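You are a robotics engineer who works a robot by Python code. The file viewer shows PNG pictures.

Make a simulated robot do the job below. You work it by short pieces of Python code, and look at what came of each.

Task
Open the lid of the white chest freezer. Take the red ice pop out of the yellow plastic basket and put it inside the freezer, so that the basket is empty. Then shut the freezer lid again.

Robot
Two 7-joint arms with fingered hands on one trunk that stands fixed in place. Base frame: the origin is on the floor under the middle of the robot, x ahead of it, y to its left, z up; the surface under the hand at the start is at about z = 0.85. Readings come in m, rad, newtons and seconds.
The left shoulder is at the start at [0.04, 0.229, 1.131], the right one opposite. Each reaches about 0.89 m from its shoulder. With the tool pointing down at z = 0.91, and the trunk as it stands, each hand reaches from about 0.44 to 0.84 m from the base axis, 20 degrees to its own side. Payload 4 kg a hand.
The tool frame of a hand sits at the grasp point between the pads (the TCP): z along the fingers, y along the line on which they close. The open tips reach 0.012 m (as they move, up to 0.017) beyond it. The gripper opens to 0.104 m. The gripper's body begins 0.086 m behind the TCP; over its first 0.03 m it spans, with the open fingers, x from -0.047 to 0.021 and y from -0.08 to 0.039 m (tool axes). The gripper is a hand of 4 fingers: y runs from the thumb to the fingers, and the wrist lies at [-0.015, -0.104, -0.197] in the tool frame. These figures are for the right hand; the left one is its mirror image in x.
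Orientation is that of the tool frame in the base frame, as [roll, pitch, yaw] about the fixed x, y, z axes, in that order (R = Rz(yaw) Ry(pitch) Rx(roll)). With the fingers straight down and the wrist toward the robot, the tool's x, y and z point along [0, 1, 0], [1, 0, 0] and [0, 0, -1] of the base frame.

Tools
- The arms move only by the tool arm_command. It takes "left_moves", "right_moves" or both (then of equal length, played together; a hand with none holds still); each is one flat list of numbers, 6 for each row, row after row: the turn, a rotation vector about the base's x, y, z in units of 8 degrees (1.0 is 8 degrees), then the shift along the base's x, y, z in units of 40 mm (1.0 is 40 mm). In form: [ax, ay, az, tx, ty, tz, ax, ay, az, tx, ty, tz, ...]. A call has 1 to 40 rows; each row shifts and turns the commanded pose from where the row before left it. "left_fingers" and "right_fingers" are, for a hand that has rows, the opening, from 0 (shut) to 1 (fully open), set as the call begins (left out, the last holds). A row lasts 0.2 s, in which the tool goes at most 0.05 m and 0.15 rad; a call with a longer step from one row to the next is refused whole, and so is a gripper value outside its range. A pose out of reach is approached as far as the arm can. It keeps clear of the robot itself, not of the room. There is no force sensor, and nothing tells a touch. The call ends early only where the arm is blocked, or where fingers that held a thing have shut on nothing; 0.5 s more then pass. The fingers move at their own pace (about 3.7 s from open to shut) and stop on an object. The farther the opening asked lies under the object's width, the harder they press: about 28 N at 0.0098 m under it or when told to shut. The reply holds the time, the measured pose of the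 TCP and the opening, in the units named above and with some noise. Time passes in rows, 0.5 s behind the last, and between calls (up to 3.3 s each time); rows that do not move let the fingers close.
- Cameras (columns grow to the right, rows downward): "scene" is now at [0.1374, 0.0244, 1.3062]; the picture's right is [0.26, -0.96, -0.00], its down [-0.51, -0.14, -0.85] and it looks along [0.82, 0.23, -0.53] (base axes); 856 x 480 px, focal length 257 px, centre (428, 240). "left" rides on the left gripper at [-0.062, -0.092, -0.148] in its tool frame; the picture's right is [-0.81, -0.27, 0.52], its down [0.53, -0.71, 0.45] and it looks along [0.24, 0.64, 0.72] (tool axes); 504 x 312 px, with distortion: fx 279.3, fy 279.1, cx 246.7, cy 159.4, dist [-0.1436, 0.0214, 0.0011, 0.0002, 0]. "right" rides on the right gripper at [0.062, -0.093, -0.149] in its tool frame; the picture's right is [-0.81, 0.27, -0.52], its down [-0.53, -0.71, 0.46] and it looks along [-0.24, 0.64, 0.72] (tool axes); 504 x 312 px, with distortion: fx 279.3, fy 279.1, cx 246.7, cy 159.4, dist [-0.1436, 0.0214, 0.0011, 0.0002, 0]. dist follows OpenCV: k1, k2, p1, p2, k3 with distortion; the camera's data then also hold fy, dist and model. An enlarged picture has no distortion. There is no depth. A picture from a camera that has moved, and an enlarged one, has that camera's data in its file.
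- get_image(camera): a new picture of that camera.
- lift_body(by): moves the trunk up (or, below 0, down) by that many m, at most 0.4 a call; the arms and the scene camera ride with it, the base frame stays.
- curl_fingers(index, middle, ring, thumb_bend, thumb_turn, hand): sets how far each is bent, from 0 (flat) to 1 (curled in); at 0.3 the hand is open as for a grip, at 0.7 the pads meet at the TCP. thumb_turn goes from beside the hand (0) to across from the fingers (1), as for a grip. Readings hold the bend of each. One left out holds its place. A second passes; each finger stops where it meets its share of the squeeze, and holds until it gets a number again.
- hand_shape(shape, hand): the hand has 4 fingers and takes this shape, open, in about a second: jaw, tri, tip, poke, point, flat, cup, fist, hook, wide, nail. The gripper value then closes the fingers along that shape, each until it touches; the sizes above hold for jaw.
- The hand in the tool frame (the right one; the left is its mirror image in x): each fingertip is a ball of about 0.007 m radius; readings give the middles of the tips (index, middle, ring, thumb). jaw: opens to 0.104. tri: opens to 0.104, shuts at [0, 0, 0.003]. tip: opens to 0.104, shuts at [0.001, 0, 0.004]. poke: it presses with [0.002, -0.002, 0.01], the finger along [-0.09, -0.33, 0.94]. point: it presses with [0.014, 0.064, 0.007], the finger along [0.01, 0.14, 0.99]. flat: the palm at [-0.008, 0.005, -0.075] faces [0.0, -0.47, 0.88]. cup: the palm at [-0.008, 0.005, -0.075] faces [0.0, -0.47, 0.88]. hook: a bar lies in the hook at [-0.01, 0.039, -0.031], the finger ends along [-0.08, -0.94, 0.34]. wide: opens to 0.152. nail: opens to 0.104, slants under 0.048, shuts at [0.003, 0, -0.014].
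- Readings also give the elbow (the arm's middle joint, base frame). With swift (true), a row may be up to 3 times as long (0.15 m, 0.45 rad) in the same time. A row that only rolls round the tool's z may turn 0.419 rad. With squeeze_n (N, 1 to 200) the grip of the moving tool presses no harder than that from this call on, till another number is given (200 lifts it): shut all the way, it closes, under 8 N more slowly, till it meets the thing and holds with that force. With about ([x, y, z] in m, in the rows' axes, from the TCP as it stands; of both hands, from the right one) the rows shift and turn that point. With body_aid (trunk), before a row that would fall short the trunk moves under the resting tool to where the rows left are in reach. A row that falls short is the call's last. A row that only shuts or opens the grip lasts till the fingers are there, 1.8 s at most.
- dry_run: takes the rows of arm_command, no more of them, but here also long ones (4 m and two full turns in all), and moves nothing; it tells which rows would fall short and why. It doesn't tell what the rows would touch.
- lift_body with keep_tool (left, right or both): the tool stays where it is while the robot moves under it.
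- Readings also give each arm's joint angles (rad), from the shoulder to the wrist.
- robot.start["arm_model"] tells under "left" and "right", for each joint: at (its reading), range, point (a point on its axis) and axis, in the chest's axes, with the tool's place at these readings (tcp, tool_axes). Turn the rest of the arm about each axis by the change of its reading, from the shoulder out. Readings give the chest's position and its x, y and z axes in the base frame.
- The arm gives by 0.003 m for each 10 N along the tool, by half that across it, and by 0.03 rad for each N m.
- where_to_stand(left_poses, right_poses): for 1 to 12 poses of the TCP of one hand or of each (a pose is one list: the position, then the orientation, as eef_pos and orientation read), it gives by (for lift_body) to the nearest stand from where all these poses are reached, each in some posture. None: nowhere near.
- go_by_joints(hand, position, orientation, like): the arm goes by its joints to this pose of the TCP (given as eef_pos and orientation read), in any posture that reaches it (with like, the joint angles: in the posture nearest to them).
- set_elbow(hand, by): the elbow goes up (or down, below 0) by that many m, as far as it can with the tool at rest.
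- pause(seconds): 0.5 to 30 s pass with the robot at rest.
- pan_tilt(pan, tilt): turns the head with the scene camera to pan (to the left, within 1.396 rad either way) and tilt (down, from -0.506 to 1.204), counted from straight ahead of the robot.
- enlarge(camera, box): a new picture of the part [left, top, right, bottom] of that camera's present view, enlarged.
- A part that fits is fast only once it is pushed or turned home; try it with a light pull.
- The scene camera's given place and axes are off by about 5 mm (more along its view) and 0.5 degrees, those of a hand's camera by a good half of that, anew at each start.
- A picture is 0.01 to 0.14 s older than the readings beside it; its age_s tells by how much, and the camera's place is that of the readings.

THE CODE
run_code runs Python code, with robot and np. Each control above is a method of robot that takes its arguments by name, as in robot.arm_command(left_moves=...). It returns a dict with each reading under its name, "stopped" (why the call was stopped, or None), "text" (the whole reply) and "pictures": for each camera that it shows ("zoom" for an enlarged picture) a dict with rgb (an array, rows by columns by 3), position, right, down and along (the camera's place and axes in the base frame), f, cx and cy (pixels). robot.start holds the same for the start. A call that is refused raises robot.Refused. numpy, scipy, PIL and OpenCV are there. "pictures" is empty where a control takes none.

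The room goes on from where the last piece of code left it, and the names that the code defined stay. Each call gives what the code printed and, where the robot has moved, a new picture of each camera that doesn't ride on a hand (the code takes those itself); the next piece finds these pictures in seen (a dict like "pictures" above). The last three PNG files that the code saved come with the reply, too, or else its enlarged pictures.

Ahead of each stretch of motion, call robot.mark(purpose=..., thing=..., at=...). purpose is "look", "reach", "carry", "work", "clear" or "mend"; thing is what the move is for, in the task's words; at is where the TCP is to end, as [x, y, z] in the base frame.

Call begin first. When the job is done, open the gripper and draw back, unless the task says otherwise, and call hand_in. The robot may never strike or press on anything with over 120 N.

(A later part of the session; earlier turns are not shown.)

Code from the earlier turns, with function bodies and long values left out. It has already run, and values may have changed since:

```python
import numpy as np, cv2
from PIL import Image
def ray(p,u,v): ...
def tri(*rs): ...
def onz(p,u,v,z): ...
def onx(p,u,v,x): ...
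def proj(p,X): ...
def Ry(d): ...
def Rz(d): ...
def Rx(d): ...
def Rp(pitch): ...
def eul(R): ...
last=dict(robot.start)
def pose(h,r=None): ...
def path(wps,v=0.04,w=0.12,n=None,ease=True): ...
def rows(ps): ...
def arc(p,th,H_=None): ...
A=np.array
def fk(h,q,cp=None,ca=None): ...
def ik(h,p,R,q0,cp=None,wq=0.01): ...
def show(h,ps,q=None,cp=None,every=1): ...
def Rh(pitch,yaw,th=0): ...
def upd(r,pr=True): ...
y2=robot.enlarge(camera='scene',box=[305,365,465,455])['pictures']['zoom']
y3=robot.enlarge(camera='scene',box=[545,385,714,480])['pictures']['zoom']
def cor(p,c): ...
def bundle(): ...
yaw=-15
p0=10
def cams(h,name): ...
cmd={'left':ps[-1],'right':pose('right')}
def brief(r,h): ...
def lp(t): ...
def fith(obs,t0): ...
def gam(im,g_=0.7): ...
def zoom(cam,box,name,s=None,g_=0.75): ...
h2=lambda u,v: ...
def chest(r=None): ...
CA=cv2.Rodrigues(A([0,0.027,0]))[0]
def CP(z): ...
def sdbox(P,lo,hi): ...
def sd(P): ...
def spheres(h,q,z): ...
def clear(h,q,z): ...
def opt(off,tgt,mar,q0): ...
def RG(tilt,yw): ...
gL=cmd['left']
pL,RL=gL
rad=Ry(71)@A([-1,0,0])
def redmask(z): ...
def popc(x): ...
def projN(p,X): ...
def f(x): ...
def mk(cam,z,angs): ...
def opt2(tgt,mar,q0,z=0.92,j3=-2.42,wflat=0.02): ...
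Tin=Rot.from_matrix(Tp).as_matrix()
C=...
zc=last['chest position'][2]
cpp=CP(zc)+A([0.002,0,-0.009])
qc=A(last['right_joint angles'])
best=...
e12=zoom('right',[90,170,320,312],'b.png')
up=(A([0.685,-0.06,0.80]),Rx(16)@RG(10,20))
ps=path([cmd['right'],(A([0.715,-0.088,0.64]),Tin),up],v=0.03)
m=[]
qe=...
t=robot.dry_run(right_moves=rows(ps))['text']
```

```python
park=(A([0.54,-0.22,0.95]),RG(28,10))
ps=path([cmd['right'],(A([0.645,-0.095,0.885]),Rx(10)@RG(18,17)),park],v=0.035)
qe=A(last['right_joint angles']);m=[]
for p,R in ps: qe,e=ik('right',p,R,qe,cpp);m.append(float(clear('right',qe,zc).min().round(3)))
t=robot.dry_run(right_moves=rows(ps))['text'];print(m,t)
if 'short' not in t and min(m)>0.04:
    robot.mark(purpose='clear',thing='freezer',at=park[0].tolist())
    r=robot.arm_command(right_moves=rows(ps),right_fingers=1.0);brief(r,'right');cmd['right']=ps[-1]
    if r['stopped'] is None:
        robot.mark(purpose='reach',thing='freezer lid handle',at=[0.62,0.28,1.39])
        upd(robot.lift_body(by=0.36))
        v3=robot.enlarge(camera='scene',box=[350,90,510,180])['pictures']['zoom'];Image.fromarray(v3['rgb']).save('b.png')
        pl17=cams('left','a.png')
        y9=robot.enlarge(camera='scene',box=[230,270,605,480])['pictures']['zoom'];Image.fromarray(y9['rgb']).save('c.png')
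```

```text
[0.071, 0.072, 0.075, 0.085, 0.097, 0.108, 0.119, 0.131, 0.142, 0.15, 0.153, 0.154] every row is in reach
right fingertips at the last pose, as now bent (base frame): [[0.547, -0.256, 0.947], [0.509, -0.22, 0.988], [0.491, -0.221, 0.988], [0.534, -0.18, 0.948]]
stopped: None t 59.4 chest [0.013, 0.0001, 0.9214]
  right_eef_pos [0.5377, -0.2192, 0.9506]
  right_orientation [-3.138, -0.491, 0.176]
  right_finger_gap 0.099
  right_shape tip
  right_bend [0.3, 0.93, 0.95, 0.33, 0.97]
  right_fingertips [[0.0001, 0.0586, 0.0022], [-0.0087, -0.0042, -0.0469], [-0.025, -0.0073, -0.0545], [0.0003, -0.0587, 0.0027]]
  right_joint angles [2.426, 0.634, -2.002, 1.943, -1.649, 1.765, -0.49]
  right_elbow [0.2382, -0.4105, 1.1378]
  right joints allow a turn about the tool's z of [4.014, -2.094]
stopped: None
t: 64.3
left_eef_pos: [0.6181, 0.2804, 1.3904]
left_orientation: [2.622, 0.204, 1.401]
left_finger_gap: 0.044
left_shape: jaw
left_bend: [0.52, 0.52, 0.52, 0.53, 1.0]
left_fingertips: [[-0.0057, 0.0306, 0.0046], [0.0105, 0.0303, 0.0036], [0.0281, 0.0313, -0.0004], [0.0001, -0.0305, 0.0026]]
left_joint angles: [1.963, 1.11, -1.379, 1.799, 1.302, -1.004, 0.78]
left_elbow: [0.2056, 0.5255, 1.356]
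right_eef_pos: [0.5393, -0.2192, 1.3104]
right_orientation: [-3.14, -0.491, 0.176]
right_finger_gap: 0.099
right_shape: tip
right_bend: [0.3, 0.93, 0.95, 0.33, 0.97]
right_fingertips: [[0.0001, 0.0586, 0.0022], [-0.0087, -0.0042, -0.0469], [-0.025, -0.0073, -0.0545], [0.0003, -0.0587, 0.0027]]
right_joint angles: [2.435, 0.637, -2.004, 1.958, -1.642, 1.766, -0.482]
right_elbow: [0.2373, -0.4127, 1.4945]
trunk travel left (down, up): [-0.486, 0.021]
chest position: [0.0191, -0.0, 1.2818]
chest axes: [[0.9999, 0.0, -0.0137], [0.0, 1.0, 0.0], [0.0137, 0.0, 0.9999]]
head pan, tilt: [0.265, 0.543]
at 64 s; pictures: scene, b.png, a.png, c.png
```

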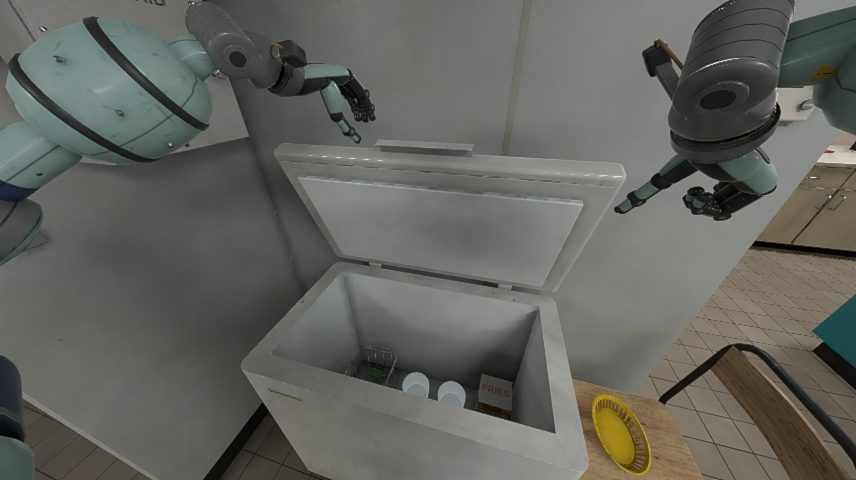

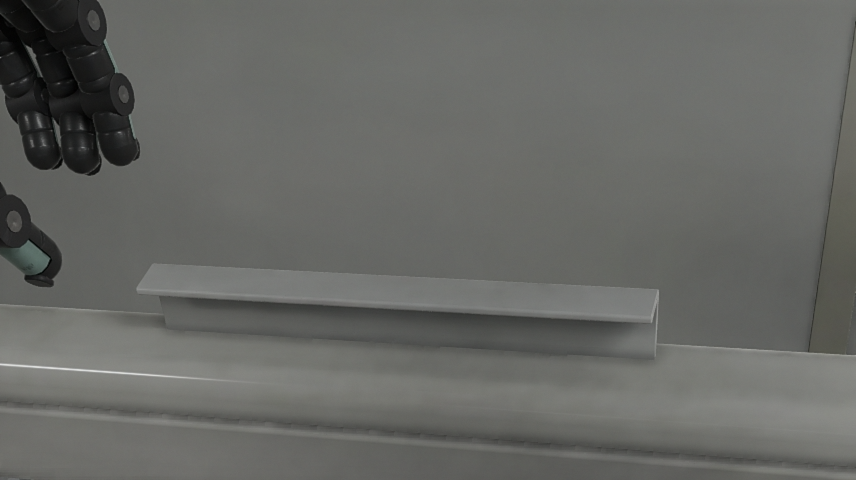

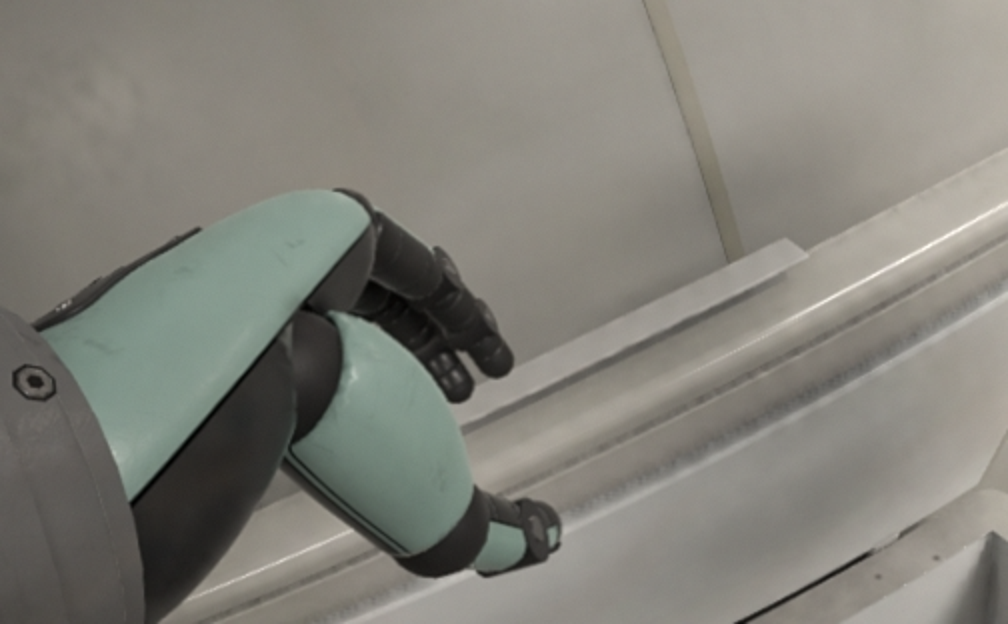

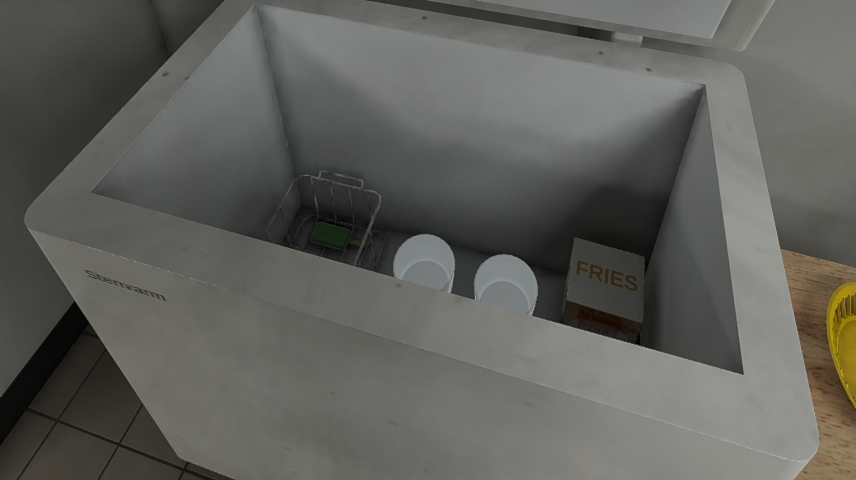

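```python
ps=path([cmd['left'],(pL+rad*0.05+A([-0.03,0.003,0.008]),RL),(pL+rad*0.03,RL),gL],v=0.025)
t=robot.dry_run(left_moves=rows(ps))['text'];print(len(ps),t)
if 'short' not in t:
    robot.mark(purpose='reach',thing='freezer lid handle',at=pL.tolist())
    r=robot.arm_command(left_moves=rows(ps));brief(r,'left');cmd['left']=ps[-1]
    if r['stopped'] is None and np.linalg.norm(pose('left')[0]-pL)<0.006:
        brief(robot.arm_command(left_moves=[0]*6,left_fingers=0.0,squeeze_n=200),'left')
    pl18=cams('left','a.png')
    v4=robot.enlarge(camera='scene',box=[350,90,510,180])['pictures']['zoom'];Image.fromarray(v4['rgb']).save('b.png')
    psC=[cmd['left']]+[lp(t) for t in [70,68,65,61,57,53,49,45,41,37,33,29,25,21,17,13.5,10.5,8,6,4.3,3,2,1.2,0.5,0,-0.2]]
    print(robot.dry_run(left_moves=rows(psC))['text'])
```

```text
11 every row is in reach
left fingertips at the last pose, as now bent (base frame): [[0.791, 0.242, 1.339], [0.793, 0.258, 1.335], [0.795, 0.275, 1.335], [0.738, 0.25, 1.308]]
stopped: None t 66.9 chest [0.0174, 0.0, 1.2797]
  left_eef_pos [0.7631, 0.2512, 1.3251]
  left_orientation [2.62, 0.205, 1.4]
  left_finger_gap 0.044
  left_shape jaw
  left_bend [0.52, 0.52, 0.52, 0.53, 1.0]
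  left_fingertips [[-0.0057, 0.0306, 0.0046], [0.0105, 0.0303, 0.0036], [0.0281, 0.0313, -0.0004], [0.0001, -0.0305, 0.0026]]
  left_joint angles [1.798, 0.792, -1.436, 1.326, 1.246, -0.768, 0.641]
  left_elbow [0.295, 0.4553, 1.3429]
  left joints allow a turn about the tool's z of [1.047, -1.745]
stopped: None t 69.0 chest [0.0186, 0.0008, 1.2804]
  left_eef_pos [0.7648, 0.2492, 1.3242]
  left_orientation [2.609, 0.201, 1.399]
  left_finger_gap 0.0114
  left_shape jaw
  left_bend [0.65, 0.66, 0.67, 0.65, 1.0]
  left_fingertips [[-0.0061, 0.0127, 0.0039], [0.0116, 0.0123, 0.0025], [0.0269, 0.0115, 0.0002], [0.0004, -0.0113, 0.0019]]
  left_joint angles [1.792, 0.798, -1.438, 1.337, 1.225, -0.752, 0.654]
  left_elbow [0.2938, 0.4518, 1.3409]
  left joints allow a turn about the tool's z of [1.047, -1.745]
every row is in reach
left fingertips at the last pose, as now bent (base frame): [[0.377, 0.242, 0.83], [0.381, 0.26, 0.829], [0.382, 0.275, 0.829], [0.373, 0.25, 0.805]]
at 69 s; pictures: scene, a.png, b.png
```

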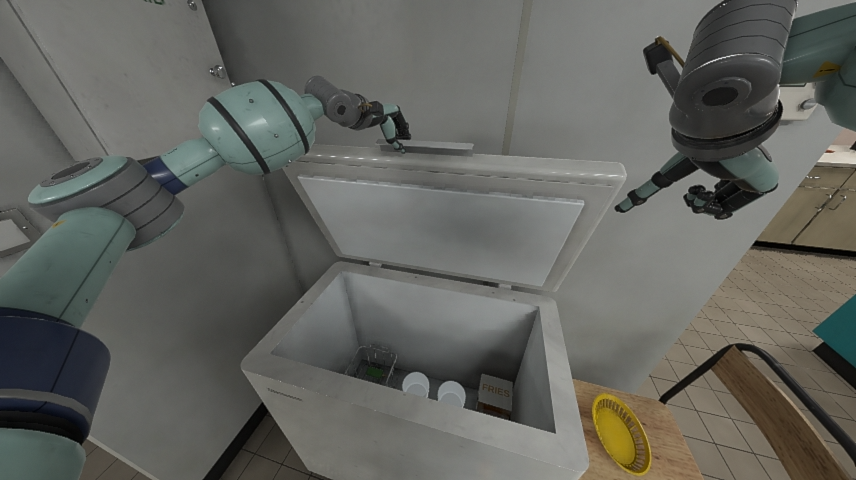

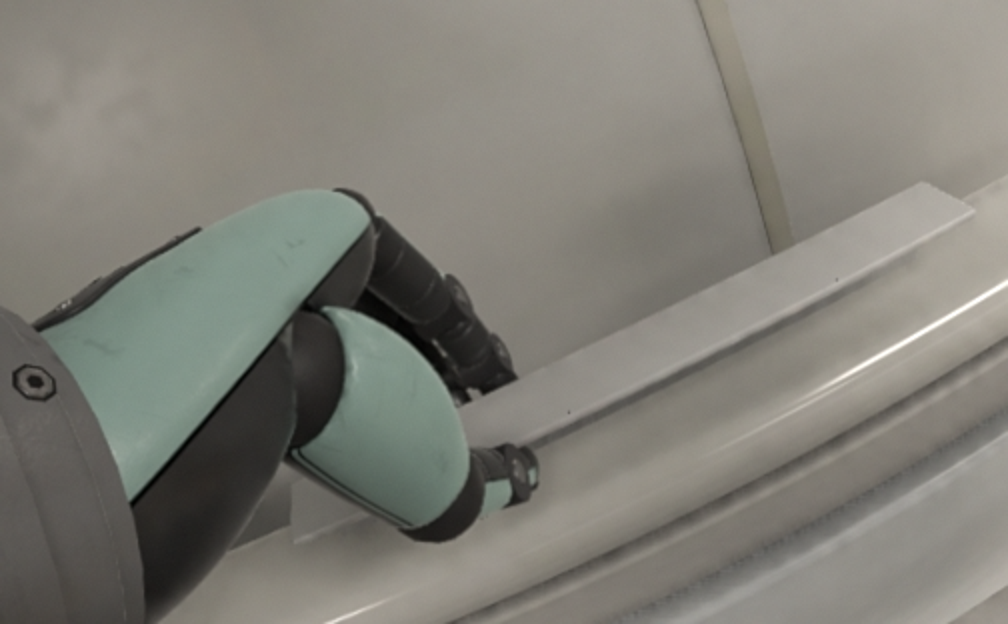

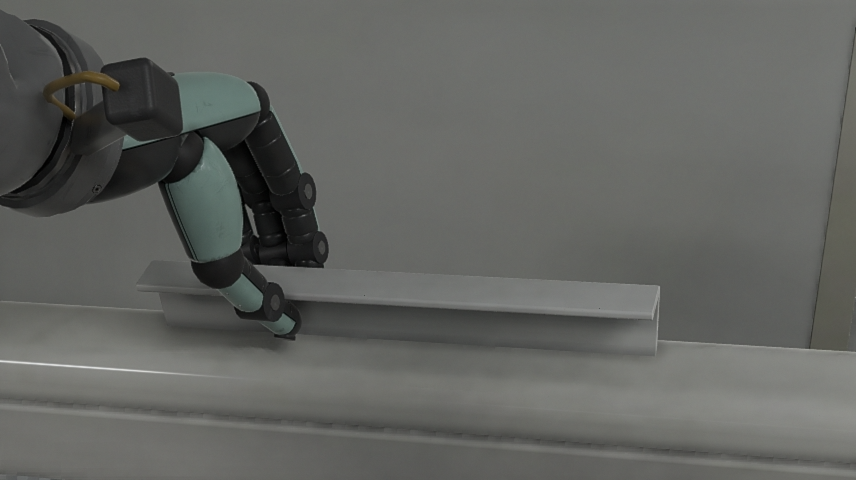

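```python
psC=psC[:-1]
robot.mark(purpose='work',thing='freezer lid',at=psC[-1][0].tolist())
brief(robot.arm_command(left_moves=rows(psC)),'left');cmd['left']=psC[-1]
pl19=cams('left','a.png')
y10=robot.enlarge(camera='scene',box=[260,350,490,480])['pictures']['zoom'];Image.fromarray(y10['rgb']).save('b.png')
```

```text
stopped: None t 74.5 chest [0.0164, -0.0012, 1.2809]
  left_eef_pos [0.3747, 0.2491, 0.8235]
  left_orientation [1.716, -0.008, 1.31]
  left_finger_gap 0.0114
  left_shape jaw
  left_bend [0.66, 0.66, 0.67, 0.65, 1.0]
  left_fingertips [[-0.001, 0.013, 0.0037], [0.0125, 0.013, 0.0037], [0.0273, 0.0127, -0.001], [0.0018, -0.0179, 0.0036]]
  left_joint angles [0.354, 0.799, -1.77, 1.358, -1.824, -1.78, 2.63]
  left_elbow [0.1256, 0.4524, 1.0325]
  left joints allow a turn about the tool's z of [2.094, -0.524]
at 75 s; pictures: scene, a.png, b.png
```

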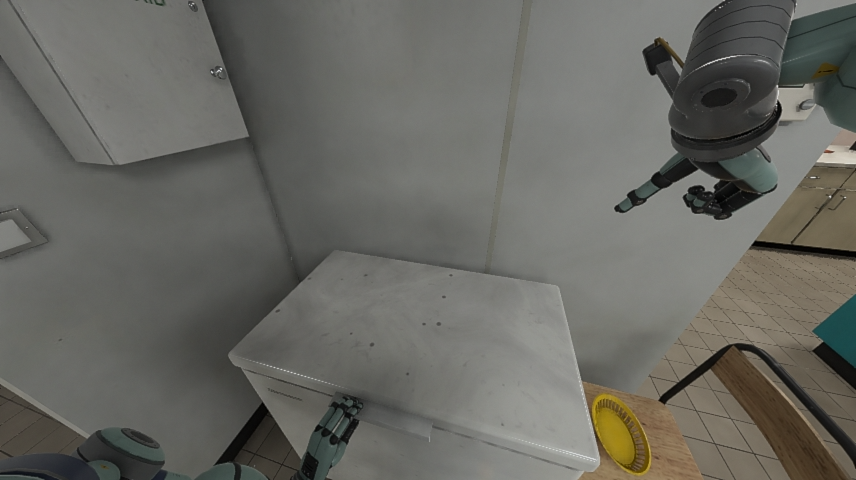

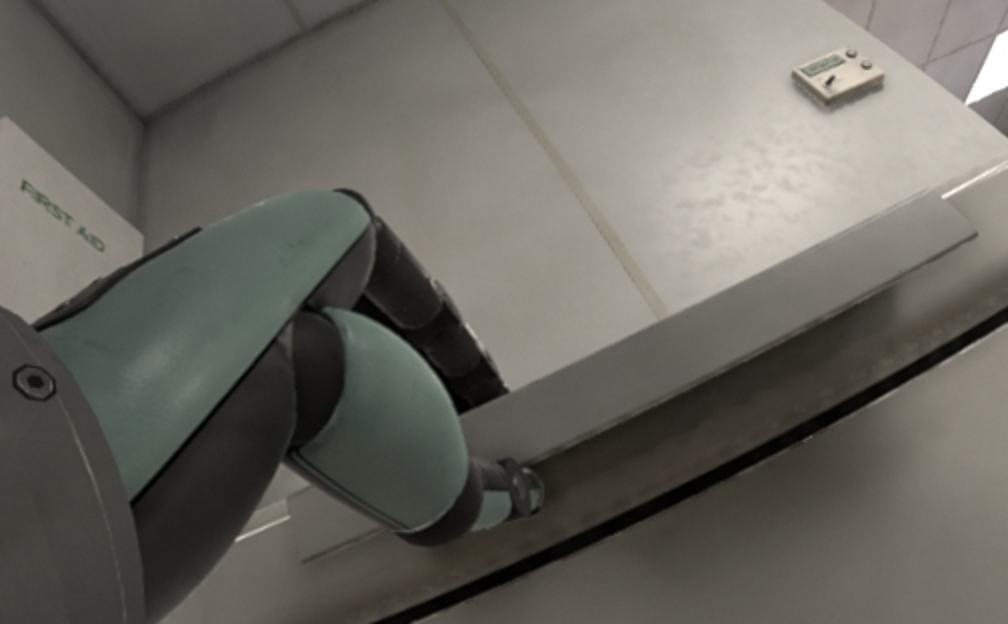

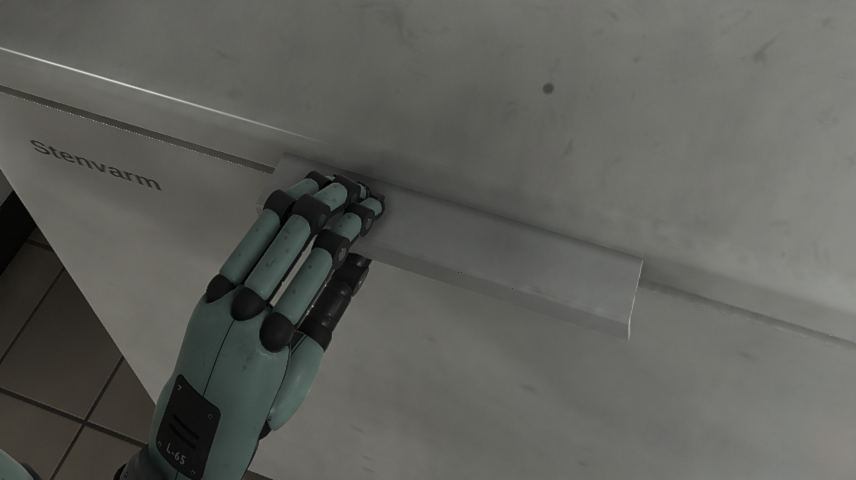

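```python
end=(A([0.28,0.33,0.85]),Rh(14,-22))
ps=path([cmd['left'],(A([0.335,0.264,0.82]),Rh(p0,yaw)),end],v=0.025)
t=robot.dry_run(left_moves=rows(ps))['text'];print(t)
if 'short' not in t:
    robot.mark(purpose='clear',thing='freezer lid handle',at=end[0].tolist())
    brief(robot.arm_command(left_moves=[0]*6,left_fingers=0.45),'left')
    brief(robot.arm_command(left_moves=rows(ps),left_fingers=1.0),'left');cmd['left']=ps[-1]
    pl20=cams('left','a.png')
    y11=robot.enlarge(camera='scene',box=[305,365,465,455])['pictures']['zoom'];y12=robot.enlarge(camera='scene',box=[545,385,714,480])['pictures']['zoom']
    Image.fromarray(np.vstack([y2['rgb'],y11['rgb']])).save('b.png');Image.fromarray(np.vstack([y3['rgb'],y12['rgb']])).save('c.png')
```

```text
every row is in reach
left fingertips at the last pose, as now bent (base frame): [[0.284, 0.326, 0.863], [0.288, 0.339, 0.863], [0.291, 0.355, 0.864], [0.278, 0.332, 0.833]]
stopped: None t 76.8 chest [0.0162, -0.001, 1.2809]
  left_eef_pos [0.3733, 0.2497, 0.8215]
  left_orientation [1.743, 0.001, 1.308]
  left_finger_gap 0.0469
  left_shape jaw
  left_bend [0.52, 0.52, 0.52, 0.52, 1.0]
  left_fingertips [[-0.0058, 0.0318, 0.0039], [0.0111, 0.0305, 0.0038], [0.0275, 0.0316, 0.0], [0.0006, -0.0312, 0.0021]]
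  left_joint angles [0.353, 0.812, -1.775, 1.377, -1.81, -1.761, 2.63]
  left_elbow [0.1232, 0.4576, 1.0371]
  left joints allow a turn about the tool's z of [2.094, -0.524]
stopped: None t 78.8 chest [0.0161, -0.001, 1.2814]
  left_eef_pos [0.2774, 0.3297, 0.853]
  left_orientation [1.819, -0.001, 1.191]
  left_finger_gap 0.1029
  left_shape jaw
  left_bend [0.31, 0.3, 0.3, 0.3, 0.97]
  left_fingertips [[-0.0058, 0.0575, 0.0033], [0.0115, 0.0571, 0.0037], [0.0266, 0.0588, 0.001], [-0.0001, -0.0599, 0.0023]]
  left_joint angles [0.29, 1.091, -1.888, 1.524, -1.95, -1.848, 2.721]
  left_elbow [0.0858, 0.5195, 1.1045]
  left joints allow a turn about the tool's z of [2.269, -0.349]
at 79 s; pictures: scene, a.png, b.png, c.png
```

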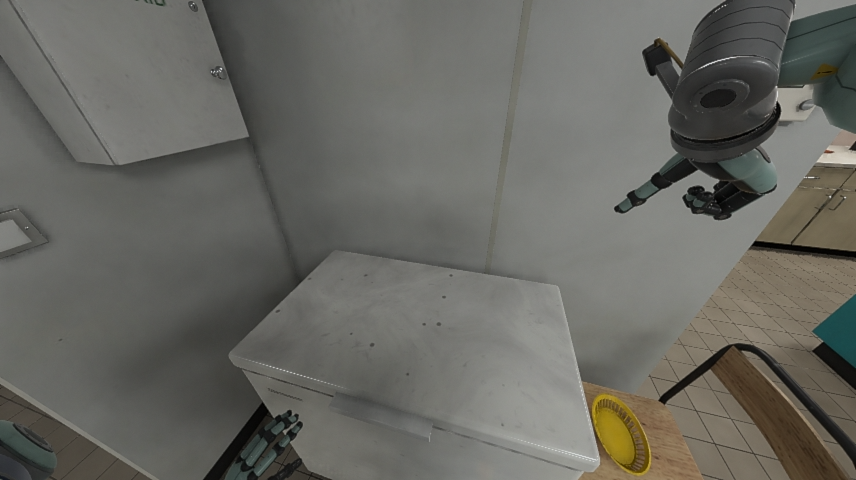

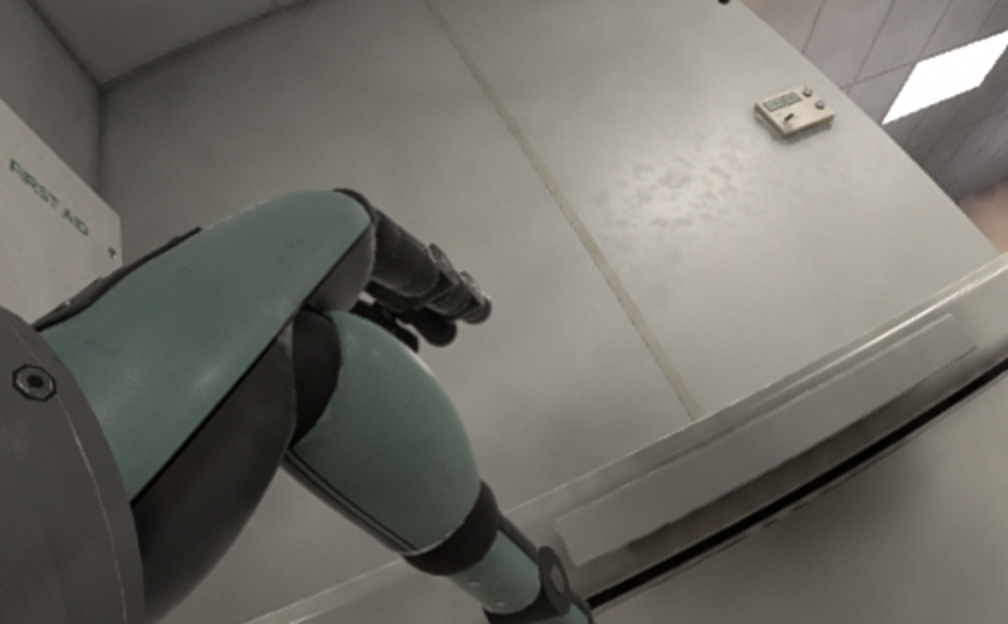

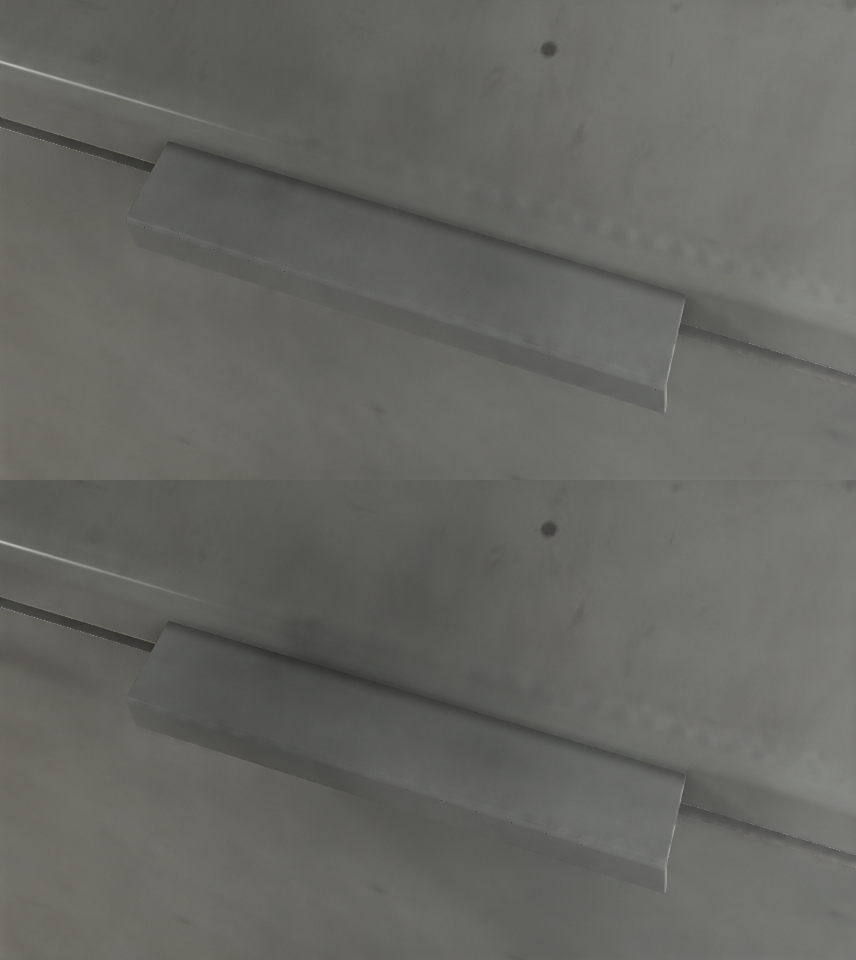

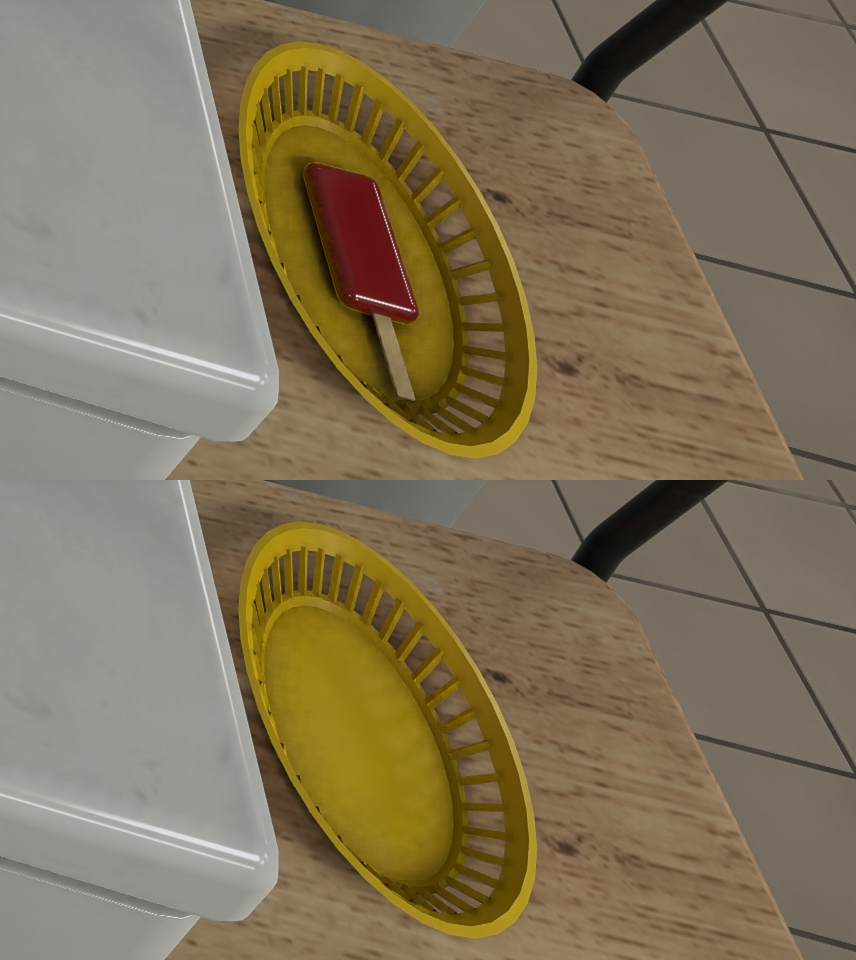

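Request:
hand_in()

```text
Handed in.
```

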